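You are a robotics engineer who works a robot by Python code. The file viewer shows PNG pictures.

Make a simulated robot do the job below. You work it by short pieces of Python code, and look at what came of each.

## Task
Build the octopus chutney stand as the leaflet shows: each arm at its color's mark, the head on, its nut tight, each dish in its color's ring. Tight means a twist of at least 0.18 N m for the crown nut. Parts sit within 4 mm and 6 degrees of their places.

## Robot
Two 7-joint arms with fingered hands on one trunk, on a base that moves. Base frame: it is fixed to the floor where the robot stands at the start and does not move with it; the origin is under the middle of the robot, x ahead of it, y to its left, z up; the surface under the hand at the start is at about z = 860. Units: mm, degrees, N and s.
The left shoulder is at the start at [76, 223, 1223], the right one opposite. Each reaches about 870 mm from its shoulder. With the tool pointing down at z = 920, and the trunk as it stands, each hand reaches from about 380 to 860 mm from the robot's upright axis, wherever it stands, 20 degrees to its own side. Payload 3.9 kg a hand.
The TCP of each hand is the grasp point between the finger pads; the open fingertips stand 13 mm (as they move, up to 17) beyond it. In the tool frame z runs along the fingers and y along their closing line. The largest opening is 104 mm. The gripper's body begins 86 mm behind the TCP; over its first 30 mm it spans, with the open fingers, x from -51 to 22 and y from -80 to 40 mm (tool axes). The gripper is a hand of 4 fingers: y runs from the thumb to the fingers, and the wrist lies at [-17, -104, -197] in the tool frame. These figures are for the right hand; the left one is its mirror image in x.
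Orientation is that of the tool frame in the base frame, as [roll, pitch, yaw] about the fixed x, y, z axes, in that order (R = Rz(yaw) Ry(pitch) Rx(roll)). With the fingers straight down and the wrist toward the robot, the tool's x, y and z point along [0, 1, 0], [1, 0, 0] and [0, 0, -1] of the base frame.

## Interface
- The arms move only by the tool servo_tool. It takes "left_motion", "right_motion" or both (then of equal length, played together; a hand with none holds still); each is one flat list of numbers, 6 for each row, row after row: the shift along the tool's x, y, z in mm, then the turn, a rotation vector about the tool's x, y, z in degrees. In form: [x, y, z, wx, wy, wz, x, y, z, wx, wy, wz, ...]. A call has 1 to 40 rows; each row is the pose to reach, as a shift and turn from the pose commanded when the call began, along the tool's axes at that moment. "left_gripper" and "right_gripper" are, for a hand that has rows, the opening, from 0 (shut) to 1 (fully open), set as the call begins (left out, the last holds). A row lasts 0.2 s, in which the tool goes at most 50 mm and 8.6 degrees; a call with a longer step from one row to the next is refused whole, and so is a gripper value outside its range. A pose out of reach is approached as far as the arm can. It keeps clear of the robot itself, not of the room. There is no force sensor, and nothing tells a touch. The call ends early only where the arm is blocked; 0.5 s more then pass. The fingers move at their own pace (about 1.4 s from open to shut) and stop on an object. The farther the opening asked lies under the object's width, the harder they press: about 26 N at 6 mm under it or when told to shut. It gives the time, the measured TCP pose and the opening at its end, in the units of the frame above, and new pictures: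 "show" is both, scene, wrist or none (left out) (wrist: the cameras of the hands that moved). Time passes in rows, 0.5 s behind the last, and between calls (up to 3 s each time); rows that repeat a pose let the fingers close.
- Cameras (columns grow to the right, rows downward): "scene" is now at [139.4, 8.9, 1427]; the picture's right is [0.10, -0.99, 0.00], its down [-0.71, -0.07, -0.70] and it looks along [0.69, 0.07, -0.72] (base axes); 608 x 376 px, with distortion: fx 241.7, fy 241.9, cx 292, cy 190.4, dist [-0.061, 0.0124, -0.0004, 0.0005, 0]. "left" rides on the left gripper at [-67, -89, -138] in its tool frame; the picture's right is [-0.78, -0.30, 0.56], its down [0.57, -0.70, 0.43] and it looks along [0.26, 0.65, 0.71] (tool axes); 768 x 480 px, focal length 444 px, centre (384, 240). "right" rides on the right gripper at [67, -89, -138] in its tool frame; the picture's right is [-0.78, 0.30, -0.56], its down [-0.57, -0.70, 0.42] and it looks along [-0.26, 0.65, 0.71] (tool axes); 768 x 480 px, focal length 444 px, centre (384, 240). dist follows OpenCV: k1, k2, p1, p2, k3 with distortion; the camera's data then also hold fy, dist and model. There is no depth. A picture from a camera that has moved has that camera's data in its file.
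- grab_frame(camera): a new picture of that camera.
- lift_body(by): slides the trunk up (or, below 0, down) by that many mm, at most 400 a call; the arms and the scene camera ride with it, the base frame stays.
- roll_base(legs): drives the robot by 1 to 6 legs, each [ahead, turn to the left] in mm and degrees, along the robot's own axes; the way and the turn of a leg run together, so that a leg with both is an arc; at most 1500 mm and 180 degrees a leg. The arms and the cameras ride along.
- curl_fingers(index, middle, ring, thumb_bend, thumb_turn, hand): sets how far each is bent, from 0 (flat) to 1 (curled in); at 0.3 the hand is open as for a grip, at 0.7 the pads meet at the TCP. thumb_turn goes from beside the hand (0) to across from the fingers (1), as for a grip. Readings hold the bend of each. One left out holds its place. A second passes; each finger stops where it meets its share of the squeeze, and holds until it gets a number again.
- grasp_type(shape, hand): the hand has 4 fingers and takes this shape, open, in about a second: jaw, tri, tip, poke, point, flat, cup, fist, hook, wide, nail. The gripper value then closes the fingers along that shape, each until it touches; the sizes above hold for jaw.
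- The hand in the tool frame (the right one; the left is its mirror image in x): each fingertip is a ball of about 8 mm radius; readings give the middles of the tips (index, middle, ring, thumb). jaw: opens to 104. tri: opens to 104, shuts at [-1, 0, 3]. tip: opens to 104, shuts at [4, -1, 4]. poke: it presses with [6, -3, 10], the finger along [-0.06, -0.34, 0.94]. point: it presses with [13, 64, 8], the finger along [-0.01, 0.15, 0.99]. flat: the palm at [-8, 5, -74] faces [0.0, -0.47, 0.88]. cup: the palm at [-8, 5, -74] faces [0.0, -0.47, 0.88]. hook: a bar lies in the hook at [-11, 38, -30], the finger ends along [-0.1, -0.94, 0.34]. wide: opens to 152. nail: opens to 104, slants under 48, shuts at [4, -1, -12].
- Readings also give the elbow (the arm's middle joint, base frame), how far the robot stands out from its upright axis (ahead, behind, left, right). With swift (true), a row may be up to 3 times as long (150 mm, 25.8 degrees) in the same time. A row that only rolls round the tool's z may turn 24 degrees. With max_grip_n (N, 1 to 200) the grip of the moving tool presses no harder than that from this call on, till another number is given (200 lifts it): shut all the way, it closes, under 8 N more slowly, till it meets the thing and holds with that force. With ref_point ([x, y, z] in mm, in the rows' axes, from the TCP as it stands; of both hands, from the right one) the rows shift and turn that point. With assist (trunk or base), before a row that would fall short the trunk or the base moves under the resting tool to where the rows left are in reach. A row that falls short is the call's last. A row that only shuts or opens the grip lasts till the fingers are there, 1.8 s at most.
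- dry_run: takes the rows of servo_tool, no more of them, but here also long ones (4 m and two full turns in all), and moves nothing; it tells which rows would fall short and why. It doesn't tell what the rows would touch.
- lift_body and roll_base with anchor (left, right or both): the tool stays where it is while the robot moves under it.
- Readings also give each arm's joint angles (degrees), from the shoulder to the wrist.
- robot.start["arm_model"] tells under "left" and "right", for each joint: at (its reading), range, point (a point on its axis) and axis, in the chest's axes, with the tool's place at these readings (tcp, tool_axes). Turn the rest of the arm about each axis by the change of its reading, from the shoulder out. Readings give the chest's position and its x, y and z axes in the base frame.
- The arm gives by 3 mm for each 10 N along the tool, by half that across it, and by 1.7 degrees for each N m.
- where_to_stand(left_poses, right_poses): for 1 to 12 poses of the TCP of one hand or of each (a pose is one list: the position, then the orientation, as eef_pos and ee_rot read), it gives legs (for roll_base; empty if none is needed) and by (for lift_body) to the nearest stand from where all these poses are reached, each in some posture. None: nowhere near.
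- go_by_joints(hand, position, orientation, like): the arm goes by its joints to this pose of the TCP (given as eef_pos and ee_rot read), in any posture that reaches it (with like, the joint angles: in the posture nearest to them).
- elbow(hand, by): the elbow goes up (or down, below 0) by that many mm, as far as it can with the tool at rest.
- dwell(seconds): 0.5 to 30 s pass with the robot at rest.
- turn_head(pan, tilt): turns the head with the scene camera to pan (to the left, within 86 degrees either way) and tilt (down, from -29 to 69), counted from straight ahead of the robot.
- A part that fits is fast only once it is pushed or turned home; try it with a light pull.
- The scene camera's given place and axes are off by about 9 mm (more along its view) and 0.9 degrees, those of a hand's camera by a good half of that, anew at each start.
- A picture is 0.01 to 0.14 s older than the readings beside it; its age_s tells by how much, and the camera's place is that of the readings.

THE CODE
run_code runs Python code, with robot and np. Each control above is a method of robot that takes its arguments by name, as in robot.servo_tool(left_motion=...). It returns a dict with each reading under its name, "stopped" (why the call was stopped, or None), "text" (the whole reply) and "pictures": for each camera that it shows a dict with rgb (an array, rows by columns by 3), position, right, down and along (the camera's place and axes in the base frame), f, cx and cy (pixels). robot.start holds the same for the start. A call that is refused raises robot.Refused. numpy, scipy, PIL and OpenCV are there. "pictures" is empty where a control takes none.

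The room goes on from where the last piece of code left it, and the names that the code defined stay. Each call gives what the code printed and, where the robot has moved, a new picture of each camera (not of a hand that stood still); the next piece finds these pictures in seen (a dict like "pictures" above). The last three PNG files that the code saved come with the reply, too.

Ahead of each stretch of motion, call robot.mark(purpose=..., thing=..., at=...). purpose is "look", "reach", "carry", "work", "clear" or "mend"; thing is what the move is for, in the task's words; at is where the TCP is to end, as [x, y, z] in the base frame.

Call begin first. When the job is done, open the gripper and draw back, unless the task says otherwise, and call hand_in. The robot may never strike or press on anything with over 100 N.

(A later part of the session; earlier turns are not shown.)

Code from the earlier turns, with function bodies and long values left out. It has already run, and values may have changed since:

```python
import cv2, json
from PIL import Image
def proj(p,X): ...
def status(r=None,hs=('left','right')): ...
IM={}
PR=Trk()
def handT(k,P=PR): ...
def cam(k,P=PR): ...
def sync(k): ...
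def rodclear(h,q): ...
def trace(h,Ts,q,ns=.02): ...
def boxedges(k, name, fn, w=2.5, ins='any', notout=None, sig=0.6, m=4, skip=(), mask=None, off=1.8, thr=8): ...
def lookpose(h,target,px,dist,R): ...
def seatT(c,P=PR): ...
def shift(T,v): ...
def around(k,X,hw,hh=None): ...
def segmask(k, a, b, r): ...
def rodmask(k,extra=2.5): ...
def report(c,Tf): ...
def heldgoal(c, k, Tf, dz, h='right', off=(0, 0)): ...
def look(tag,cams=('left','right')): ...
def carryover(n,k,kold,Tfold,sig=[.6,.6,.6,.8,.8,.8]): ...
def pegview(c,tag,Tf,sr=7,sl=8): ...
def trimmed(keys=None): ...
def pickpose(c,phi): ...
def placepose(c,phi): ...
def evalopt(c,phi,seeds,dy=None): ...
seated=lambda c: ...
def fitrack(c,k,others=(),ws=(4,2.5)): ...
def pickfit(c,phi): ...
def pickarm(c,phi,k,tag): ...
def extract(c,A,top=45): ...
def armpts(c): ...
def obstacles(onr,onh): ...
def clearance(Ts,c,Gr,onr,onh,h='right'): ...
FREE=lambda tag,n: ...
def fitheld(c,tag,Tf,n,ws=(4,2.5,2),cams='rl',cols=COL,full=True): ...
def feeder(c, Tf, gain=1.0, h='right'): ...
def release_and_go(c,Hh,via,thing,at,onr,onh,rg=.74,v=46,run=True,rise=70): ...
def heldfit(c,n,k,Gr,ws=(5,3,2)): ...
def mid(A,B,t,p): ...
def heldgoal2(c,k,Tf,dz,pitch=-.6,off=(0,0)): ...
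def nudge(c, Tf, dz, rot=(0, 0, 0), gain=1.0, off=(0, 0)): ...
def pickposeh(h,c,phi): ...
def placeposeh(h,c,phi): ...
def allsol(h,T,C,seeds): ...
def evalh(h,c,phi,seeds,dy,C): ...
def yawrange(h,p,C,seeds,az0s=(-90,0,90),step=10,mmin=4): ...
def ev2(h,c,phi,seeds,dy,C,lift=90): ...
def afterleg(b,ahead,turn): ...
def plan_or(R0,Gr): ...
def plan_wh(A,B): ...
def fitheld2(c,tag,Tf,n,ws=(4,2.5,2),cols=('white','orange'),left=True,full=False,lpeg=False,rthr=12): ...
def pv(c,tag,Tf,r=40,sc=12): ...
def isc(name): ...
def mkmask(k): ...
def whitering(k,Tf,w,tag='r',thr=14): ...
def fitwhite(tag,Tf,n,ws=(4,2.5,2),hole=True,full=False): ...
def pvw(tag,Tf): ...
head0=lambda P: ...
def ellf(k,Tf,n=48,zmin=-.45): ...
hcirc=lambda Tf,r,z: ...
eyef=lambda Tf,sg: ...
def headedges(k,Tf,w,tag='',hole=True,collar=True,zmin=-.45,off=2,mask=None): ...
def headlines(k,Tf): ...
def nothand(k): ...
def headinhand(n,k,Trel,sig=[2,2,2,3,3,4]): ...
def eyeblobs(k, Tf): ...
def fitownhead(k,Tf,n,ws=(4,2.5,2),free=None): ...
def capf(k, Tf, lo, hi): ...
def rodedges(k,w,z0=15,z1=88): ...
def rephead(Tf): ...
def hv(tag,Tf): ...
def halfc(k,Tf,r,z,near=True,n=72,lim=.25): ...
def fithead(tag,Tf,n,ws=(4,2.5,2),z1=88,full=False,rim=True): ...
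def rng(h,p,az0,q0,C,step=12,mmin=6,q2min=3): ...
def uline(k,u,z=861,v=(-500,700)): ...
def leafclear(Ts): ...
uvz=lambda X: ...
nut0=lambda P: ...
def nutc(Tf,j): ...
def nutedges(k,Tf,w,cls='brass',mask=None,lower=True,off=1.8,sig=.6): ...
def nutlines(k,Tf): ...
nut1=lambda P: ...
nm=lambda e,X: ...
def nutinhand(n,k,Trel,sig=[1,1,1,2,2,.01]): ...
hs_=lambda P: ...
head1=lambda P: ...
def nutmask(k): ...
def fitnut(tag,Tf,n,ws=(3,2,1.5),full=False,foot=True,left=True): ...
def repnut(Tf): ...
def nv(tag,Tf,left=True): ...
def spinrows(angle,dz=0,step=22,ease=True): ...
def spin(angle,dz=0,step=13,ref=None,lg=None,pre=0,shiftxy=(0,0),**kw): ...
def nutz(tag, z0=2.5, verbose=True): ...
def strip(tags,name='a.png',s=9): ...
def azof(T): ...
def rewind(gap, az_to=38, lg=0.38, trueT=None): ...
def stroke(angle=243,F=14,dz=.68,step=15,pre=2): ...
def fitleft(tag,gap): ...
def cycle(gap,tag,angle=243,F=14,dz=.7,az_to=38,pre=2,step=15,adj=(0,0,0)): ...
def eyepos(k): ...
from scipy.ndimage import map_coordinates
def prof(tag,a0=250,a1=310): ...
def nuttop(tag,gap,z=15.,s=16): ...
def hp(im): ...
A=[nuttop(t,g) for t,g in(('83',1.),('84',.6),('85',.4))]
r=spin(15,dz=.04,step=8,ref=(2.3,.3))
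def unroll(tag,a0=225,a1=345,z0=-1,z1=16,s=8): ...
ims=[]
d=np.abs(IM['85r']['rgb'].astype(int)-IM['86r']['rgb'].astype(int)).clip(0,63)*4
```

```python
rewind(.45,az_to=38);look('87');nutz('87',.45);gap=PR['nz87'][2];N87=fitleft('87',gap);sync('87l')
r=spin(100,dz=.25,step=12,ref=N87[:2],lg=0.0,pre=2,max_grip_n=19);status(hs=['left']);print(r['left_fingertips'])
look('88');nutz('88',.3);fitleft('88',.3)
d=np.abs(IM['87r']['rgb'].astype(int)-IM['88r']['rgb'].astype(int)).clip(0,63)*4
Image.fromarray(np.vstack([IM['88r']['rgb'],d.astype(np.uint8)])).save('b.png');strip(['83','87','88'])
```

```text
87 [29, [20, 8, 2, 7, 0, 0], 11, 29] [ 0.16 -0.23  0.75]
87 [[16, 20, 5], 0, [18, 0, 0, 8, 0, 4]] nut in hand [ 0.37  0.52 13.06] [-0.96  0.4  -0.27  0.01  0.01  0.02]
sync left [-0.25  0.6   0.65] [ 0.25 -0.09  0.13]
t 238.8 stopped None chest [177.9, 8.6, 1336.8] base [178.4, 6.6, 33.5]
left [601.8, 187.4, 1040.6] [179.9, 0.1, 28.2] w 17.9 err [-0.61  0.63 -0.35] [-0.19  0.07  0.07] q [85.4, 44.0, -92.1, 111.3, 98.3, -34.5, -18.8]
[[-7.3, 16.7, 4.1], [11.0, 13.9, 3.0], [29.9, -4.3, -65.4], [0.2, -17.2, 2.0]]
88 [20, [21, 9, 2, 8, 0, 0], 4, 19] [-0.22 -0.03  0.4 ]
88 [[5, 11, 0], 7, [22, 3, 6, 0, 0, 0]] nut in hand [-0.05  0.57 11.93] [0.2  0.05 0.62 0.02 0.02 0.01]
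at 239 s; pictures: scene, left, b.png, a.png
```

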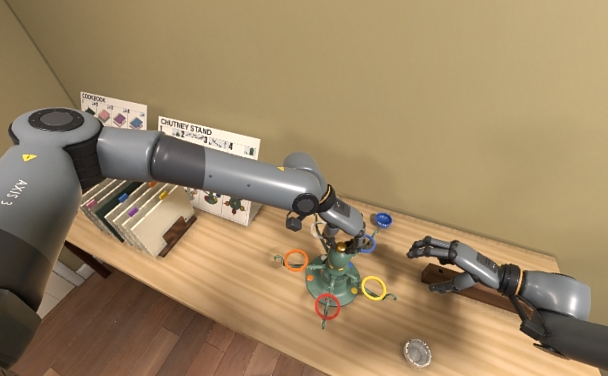

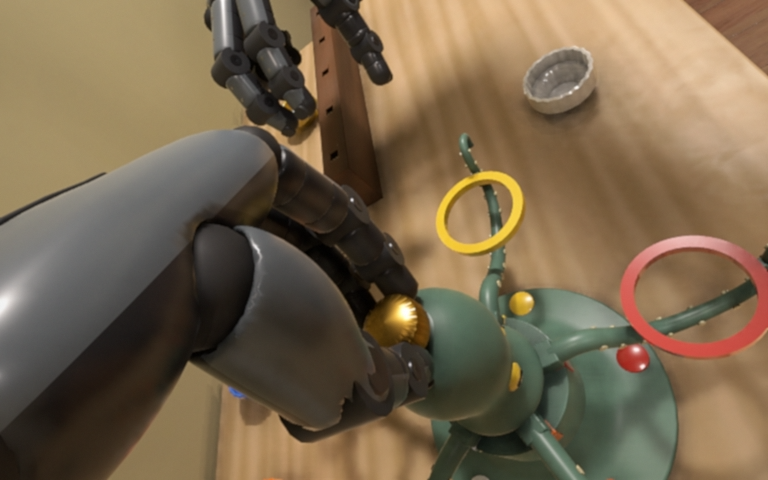

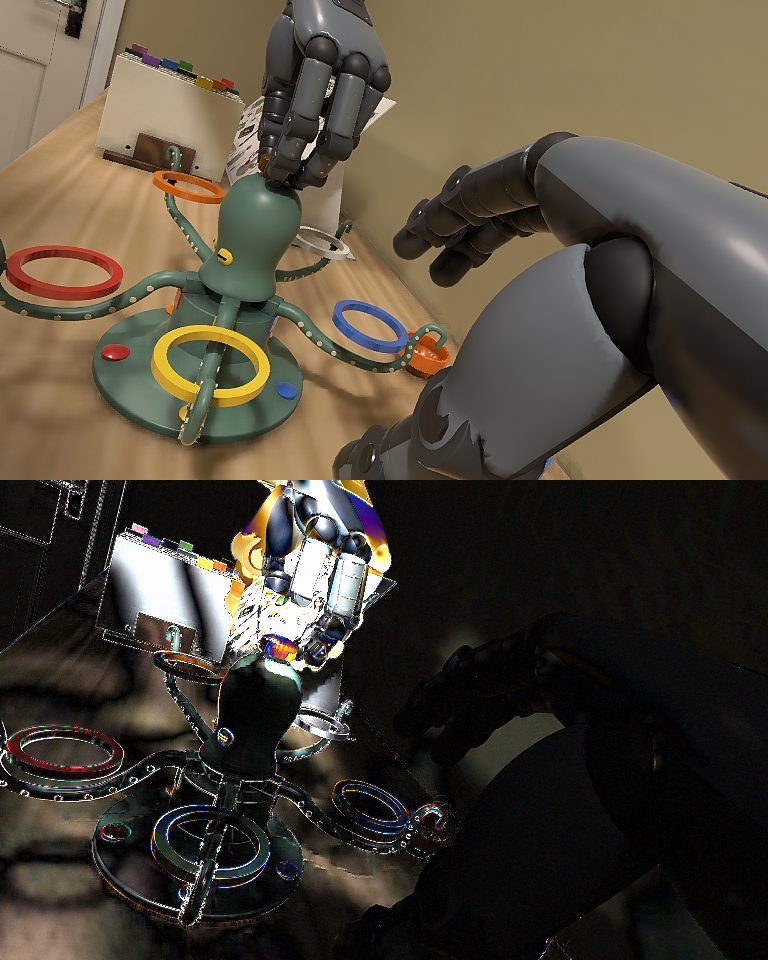

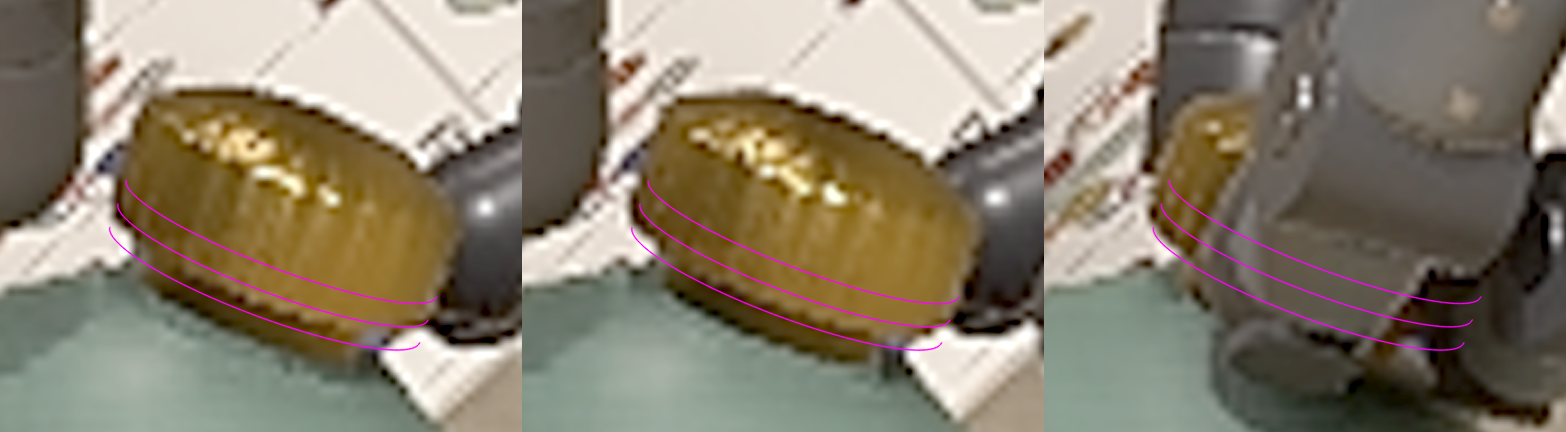

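```python
def regshift(k1,k2,box,mask=None):
    x0,y0,x1,y1=box
    A=np.log(IM[k1]['rgb'].astype(np.float32)+15);B=np.log(IM[k2]['rgb'].astype(np.float32)+15)
    A=cv2.GaussianBlur(A,(0,0),.8);B=cv2.GaussianBlur(B,(0,0),.8)
    X,Y=np.meshgrid(np.arange(x0,x1),np.arange(y0,y1))
    if mask is not None:m=mask(X,Y);X=X[m];Y=Y[m]
    X=X.ravel();Y=Y.ravel();a=A[Y,X]
    from scipy.optimize import least_squares
    def f(p):
        b=np.stack([map_coordinates(B[...,c],[Y+p[1],X+p[0]],order=3) for c in range(3)],1);return (b*p[2]+p[3]-a).ravel()
    return least_squares(f,[0,0,1,0],loss='soft_l1',f_scale=.05,diff_step=None).x[:2]
c=cam('87r');H=head1(PR)[:3,3];upv=(proj(c,H[None]+[0,0,1])-proj(c,H[None]))[0];print('px/mm',upv)
for a,b in(('79r','81r'),('81r','83r'),('83r','87r')):
    n=regshift(a,b,(258,150,296,176));h=regshift(a,b,(215,188,305,270));print(a,b,n.round(2),h.round(2),((n-h)@upv/(upv@upv)).round(2))
for a,b in(('78r','80r'),('80r','82r'),('82r','85r')):
    n=regshift(a,b,(266,152,288,176));h=regshift(a,b,(215,195,305,270));print(a,b,n.round(2),h.round(2),((n-h)@upv/(upv@upv)).round(2))
for t in['79','81','83','87']:
    zs,p=prof(t,255,295);g=np.gradient(p,zs);m=(zs>2.5)&(zs<7);i=np.argmax(g*m);w=np.clip(g*m-.5*g[i],0,None);print(t,(w@zs/w.sum()).round(2),zs[np.argmax(p*(zs>10))].round(2))
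ims=[]
for t in['81','83','87']:
    im=IM[t+'r']['rgb'][145:195,250:305];ims.append((255*(cv2.resize(im,None,fx=10,fy=10,interpolation=cv2.INTER_CUBIC)/255.)**.55).astype(np.uint8))
Image.fromarray(np.hstack(ims)).save('a.png')
```

```text
px/mm [ 0.46 -1.27]
79r 81r [-0.13  1.12] [-0.02  0.29] -0.6
81r 83r [-0.05  0.37] [ 0.06 -0.2 ] -0.42
83r 87r [-0.18  0.85] [-0.09 -0.2 ] -0.75
78r 80r [-0.2  -0.29] [-0.62 -0.9 ] -0.32
80r 82r [-0.18  0.94] [0.23 0.46] -0.44
82r 85r [-0.26  0.09] [-0.32 -0.24] -0.21
79 5.92 15.65
81 5.32 15.05
83 4.55 14.2
87 4.26 13.85
at 239 s; pictures: a.png
```

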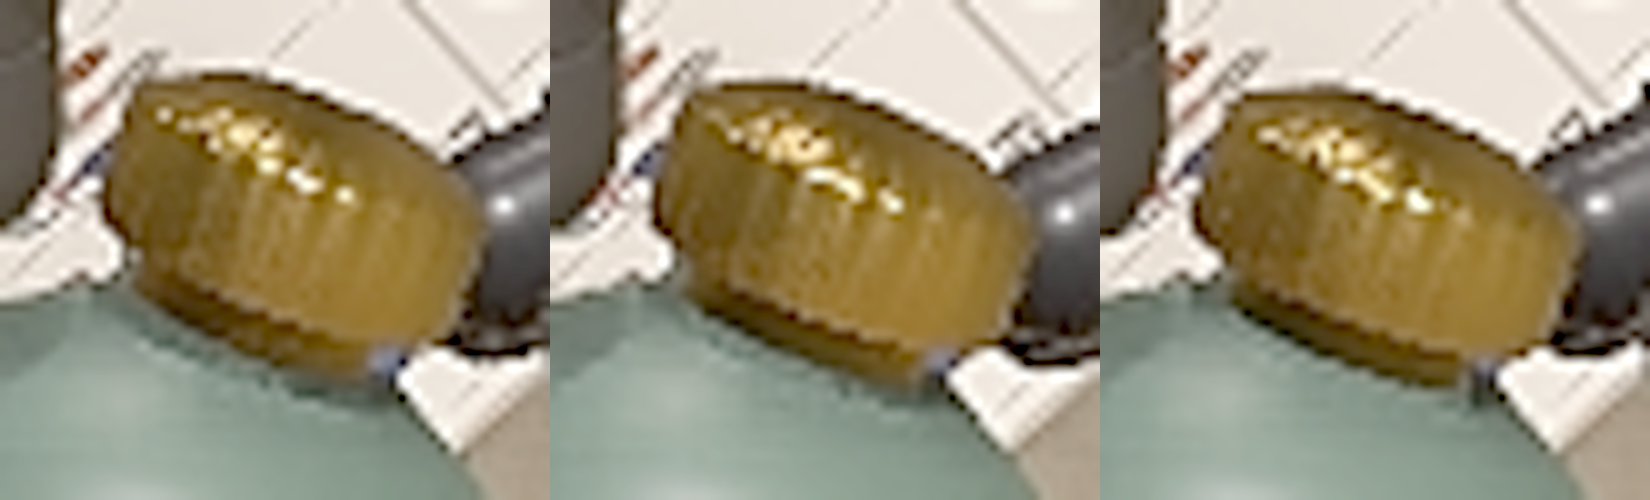

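```python
r=spin(137,dz=.15,step=12,ref=(.2,.55));status(hs=['left']);print(r['left_fingertips'])
look('89');nutz('89',.3);fitleft('89',.3)
d=np.abs(IM['85r']['rgb'].astype(int)-IM['89r']['rgb'].astype(int)).clip(0,63)*4
Image.fromarray(np.vstack([IM['89r']['rgb'],d.astype(np.uint8)])).save('b.png');strip(['82','85','89'])
for a,b in(('82r','85r'),('85r','89r'),):
    n=regshift(a,b,(266,152,288,176));h=regshift(a,b,(215,195,305,270));print(a,b,n.round(2),h.round(2),((n-h)@upv/(upv@upv)).round(2))
```

```text
t 241.7 stopped None chest [177.0, 6.4, 1332.7] base [178.4, 6.6, 33.5]
left [602.8, 186.5, 1038.8] [179.8, -0.2, -109.1] w 17.8 err [-0.63  0.11 -2.  ] [-0.17  0.28 -0.23] q [91.0, 5.1, -86.7, 69.2, 110.3, -109.1, -150.9]
[[-8.5, 15.9, 2.2], [10.9, 12.9, 3.5], [29.9, -4.3, -65.4], [-0.1, -17.7, 1.4]]
89 [24, [22, 8, 2, 7, 0, 0], 0, 19] [-0.01 -0.01  0.13]
89 [[2, 6, 0], 2, [20, 0, 2, 0, 2, 2]] nut in hand [-0.3   0.12 12.26] [ 0.04  0.6  -0.58 -0.01 -0.08  0.01]
82r 85r [-0.26  0.09] [-0.32 -0.24] -0.21
85r 89r [0.29 1.96] [0.09 0.05] -1.28
at 242 s; pictures: scene, left, b.png, a.png
```

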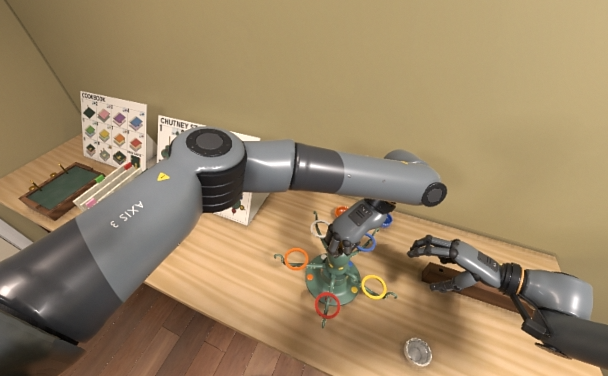

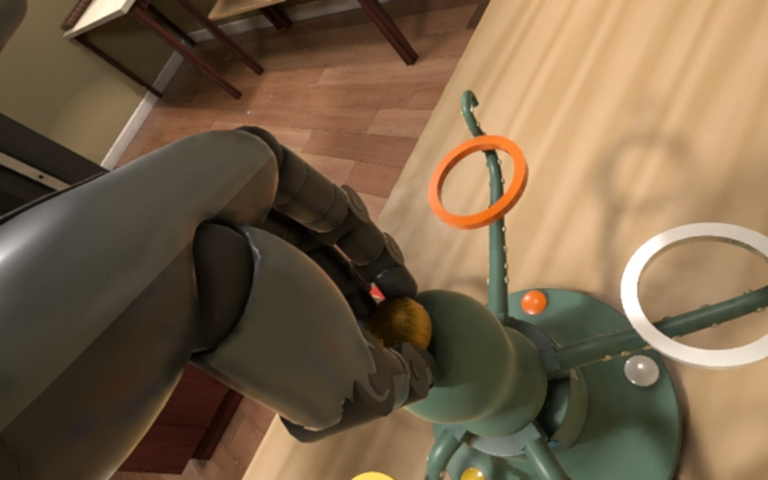

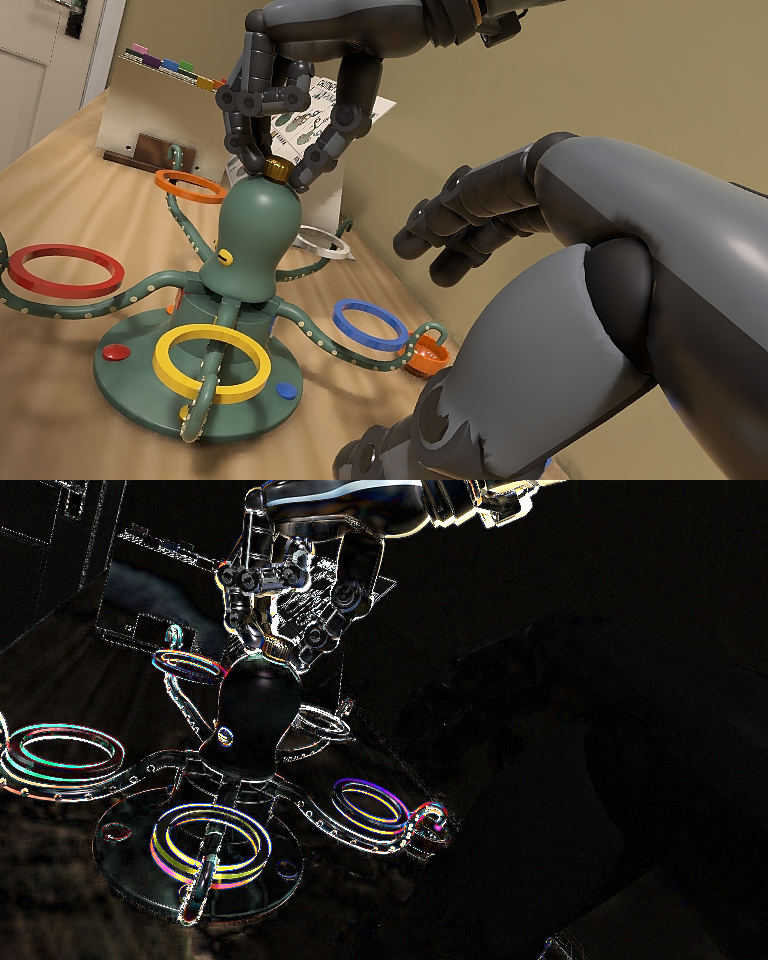

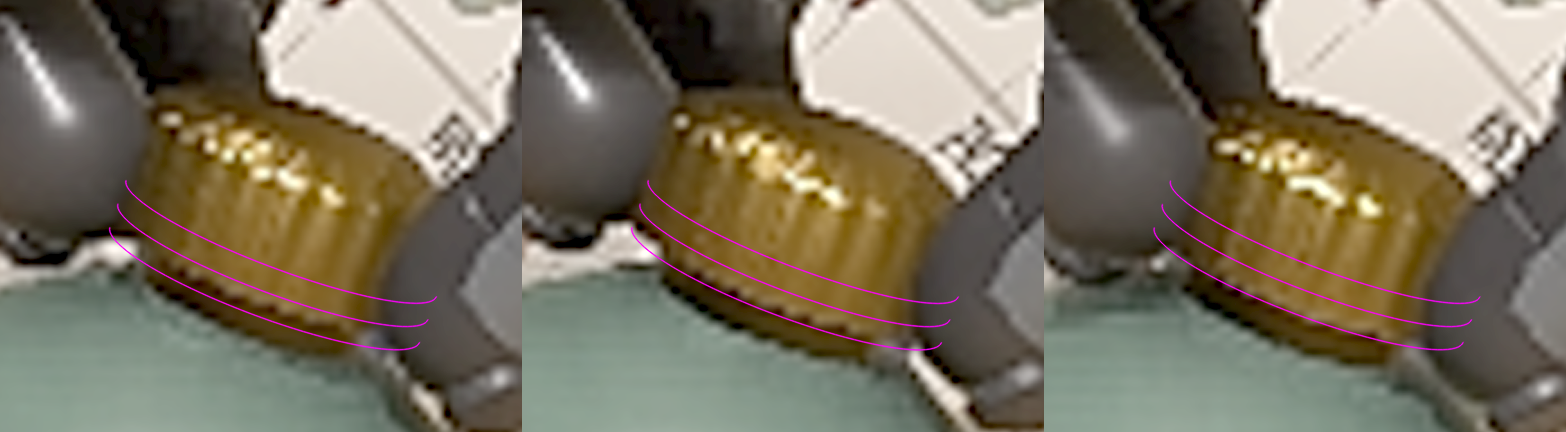

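```python
r=spin(20,dz=0,step=7,ref=(-.2,.3));status(hs=['left']);print(r['left_fingertips'])
look('90');nutz('90',.1);fitleft('90',.1)
d=np.abs(IM['90r']['rgb'].astype(int)-IM['89r']['rgb'].astype(int)).clip(0,63)*4
Image.fromarray(np.vstack([IM['90r']['rgb'],d.astype(np.uint8)])).save('b.png');strip(['89','90'],s=12)
Image.fromarray(np.vstack([(255*(unroll(t)/255.)**.6).astype(np.uint8) for t in('89','90')])).save('c.png')
```

```text
t 242.7 stopped None chest [176.7, 5.6, 1331.4] base [178.4, 6.6, 33.5]
left [602.9, 186.3, 1038.9] [179.5, -0.1, -128.7] w 17.7 err [-0.42 -0.03 -1.9 ] [0.18 0.48 0.17] q [95.8, 5.2, -92.3, 75.8, 106.6, -107.1, -165.3]
[[-7.5, 17.0, 3.0], [10.3, 12.9, 4.1], [29.9, -4.3, -65.4], [-1.2, -17.3, 1.2]]
90 [20, [21, 10, 2, 8, 0, 0], 0, 17] [ 0.   -0.    0.12]
90 [[3, 4, 3], 0, [22, 0, 0, 2, 0, 0]] nut in hand [-0.54  0.46 12.43] [-0.06  0.2  -0.91 -0.02 -0.16 -0.  ]
at 243 s; pictures: scene, left, b.png, a.png, c.png
```

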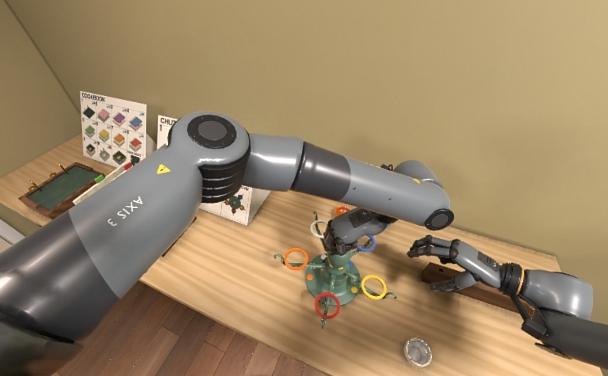

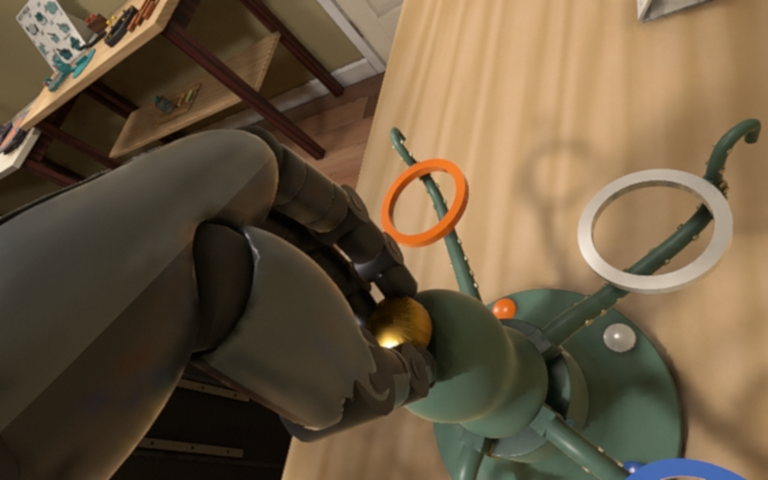

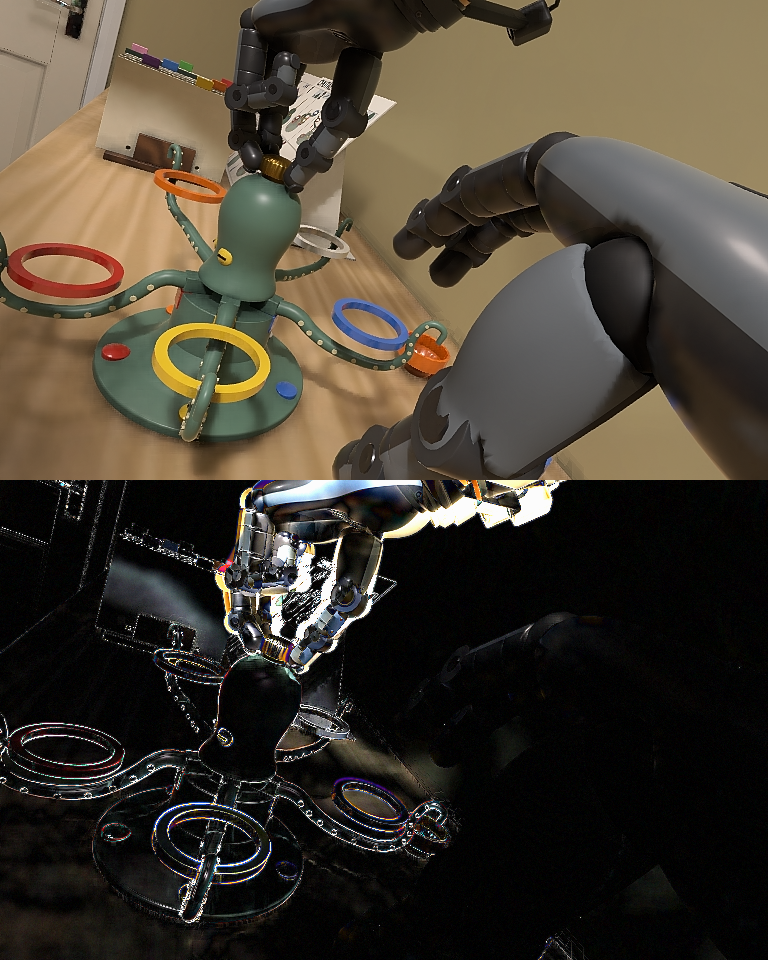

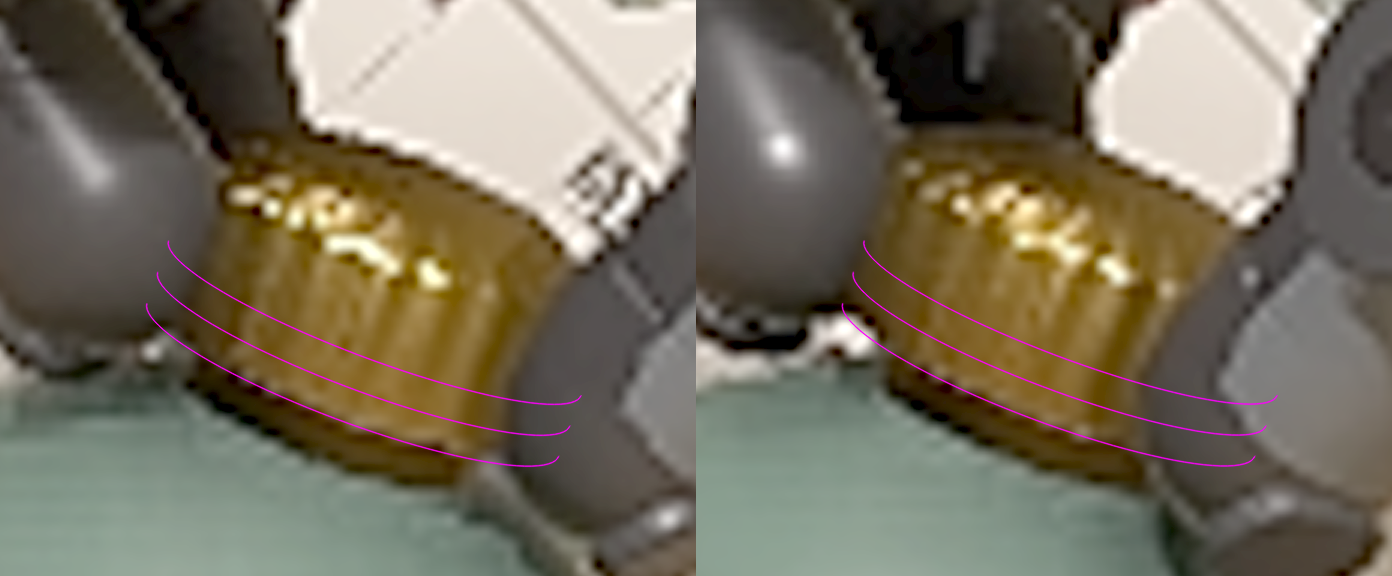

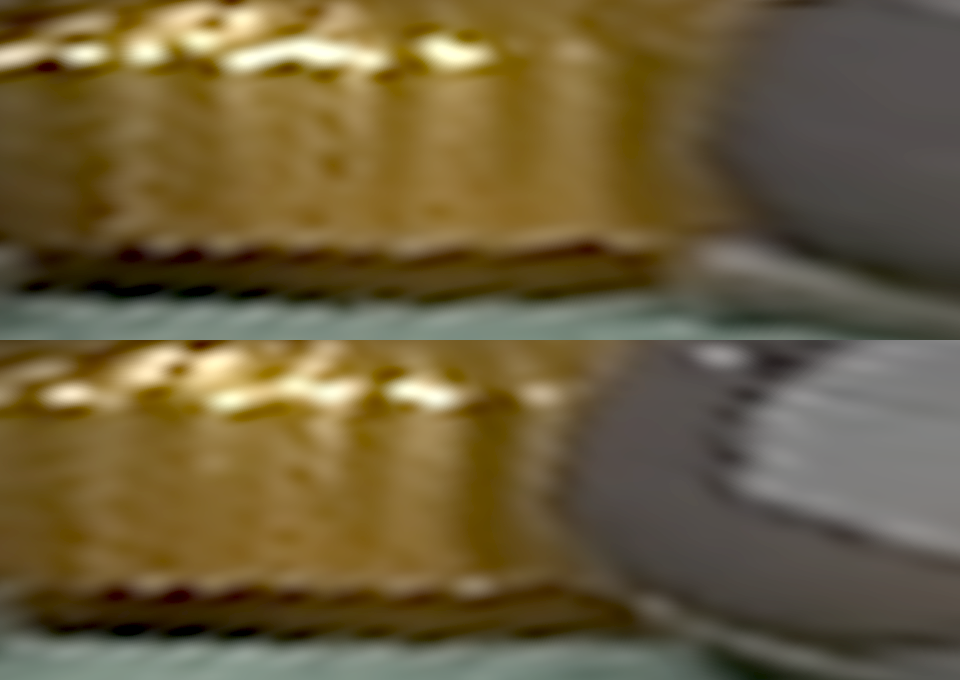

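```python
sync('90l');rewind(.1,az_to=-80);look('91');N91=fitleft('91',.1);sync('91l')
r=spin(55,dz=.1,step=10,ref=N91[:2],lg=0.0,pre=2,max_grip_n=22);status(hs=['left']);print(r['left_fingertips'])
look('92');nutz('92',.1);fitleft('92',.1)
d=np.abs(IM['90r']['rgb'].astype(int)-IM['92r']['rgb'].astype(int)).clip(0,63)*4
Image.fromarray(np.vstack([IM['92r']['rgb'],d.astype(np.uint8)])).save('b.png');strip(['90','91','92'])
```

```text
sync left [-0.23 -0.62 -0.87] [0.29 0.39 0.06]
91 [[12, 19, 2], 7, [27, 3, 0, 0, 0, 0]] nut in hand [ 1.55  0.61 13.85] [-0.71 -0.02 -0.33  0.12 -0.02  0.02]
sync left [-0.48 -0.24  1.15] [-0.12 -0.18  0.14]
t 249.4 stopped None chest [177.1, 5.6, 1332.1] base [178.4, 6.6, 33.5]
left [603.9, 187.9, 1038.8] [179.9, 0.2, -44.9] w 16.6 err [ 1.53 -0.07 -2.46] [-0.15  0.03 -0.04] q [89.0, 19.5, -85.6, 73.7, 130.2, -84.8, -103.5]
[[-8.3, 15.9, 3.8], [11.3, 15.3, 3.6], [30.4, -4.3, -63.5], [-2.1, -15.7, 1.3]]
92 [27, [20, 8, 2, 7, 0, 0], 3, 13] [ 0.67 -0.   -0.01]
92 [[2, 9, 2], 3, [19, 4, 0, 0, 0, 0]] nut in hand [ 0.77  0.93 12.06] [-0.72  0.34 -0.62  0.   -0.09 -0.  ]
at 249 s; pictures: scene, left, b.png, a.png
```

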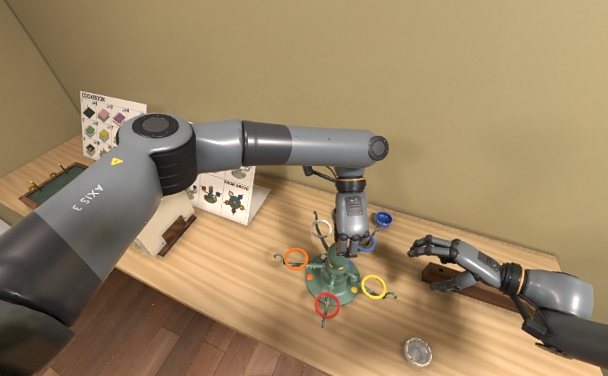

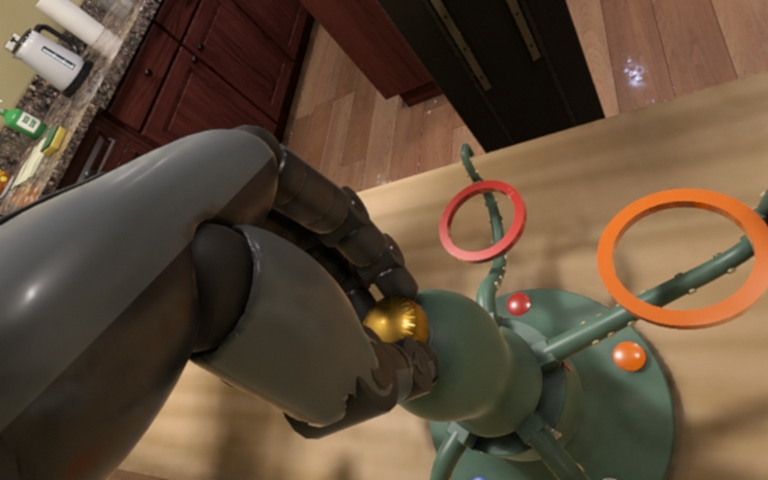

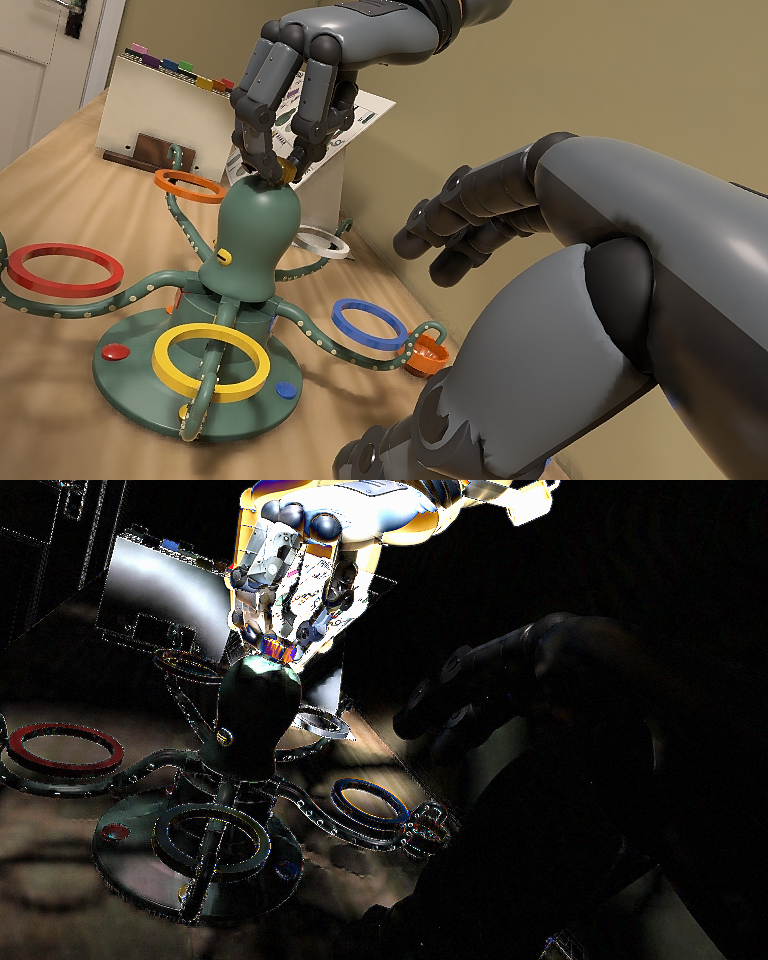

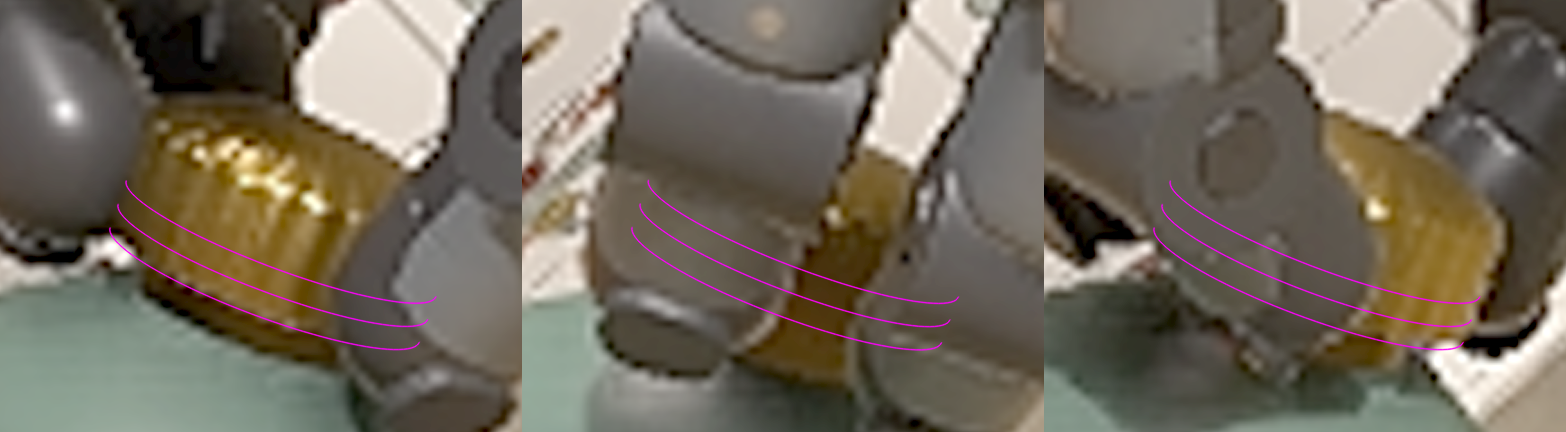

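```python
r=spin(55,dz=0,step=10,ref=(.9,.8));status(hs=['left']);print(r['left_fingertips'])
look('93');nutz('93',.1);fitleft('93',.1)
d=np.abs(IM['90r']['rgb'].astype(int)-IM['93r']['rgb'].astype(int)).clip(0,63)*4
Image.fromarray(np.vstack([IM['93r']['rgb'],d.astype(np.uint8)])).save('b.png');strip(['89','90','93'])
Image.fromarray(np.vstack([(255*(unroll(t)/255.)**.6).astype(np.uint8) for t in('89','90','93')])).save('c.png')
```

```text
t 251.3 stopped None chest [175.7, 5.7, 1333.4] base [178.4, 6.6, 33.5]
left [599.1, 185.9, 1039.0] [179.6, -0.1, -99.9] w 13.1 err [-4.28 -1.62 -2.25] [-0.25  0.23 -0.04] q [92.4, 5.8, -88.1, 67.3, 116.2, -106.3, -144.9]
[[-8.1, 18.9, 3.6], [10.7, 10.0, 2.9], [30.4, -4.3, -63.5], [5.0, -13.6, 0.7]]
93 [0, [15, 0, 0, 0, 0, 0], 0, 22] [-1.1  -0.05 -1.95]
93 [[0, 0, 0], 0, [9, 0, 0, 0, 2, 0]] nut in hand [-1.65 -2.04 10.8 ] [-0.17 -0.86  0.3   0.02 -0.   -0.01]
at 251 s; pictures: scene, left, b.png, a.png, c.png
```

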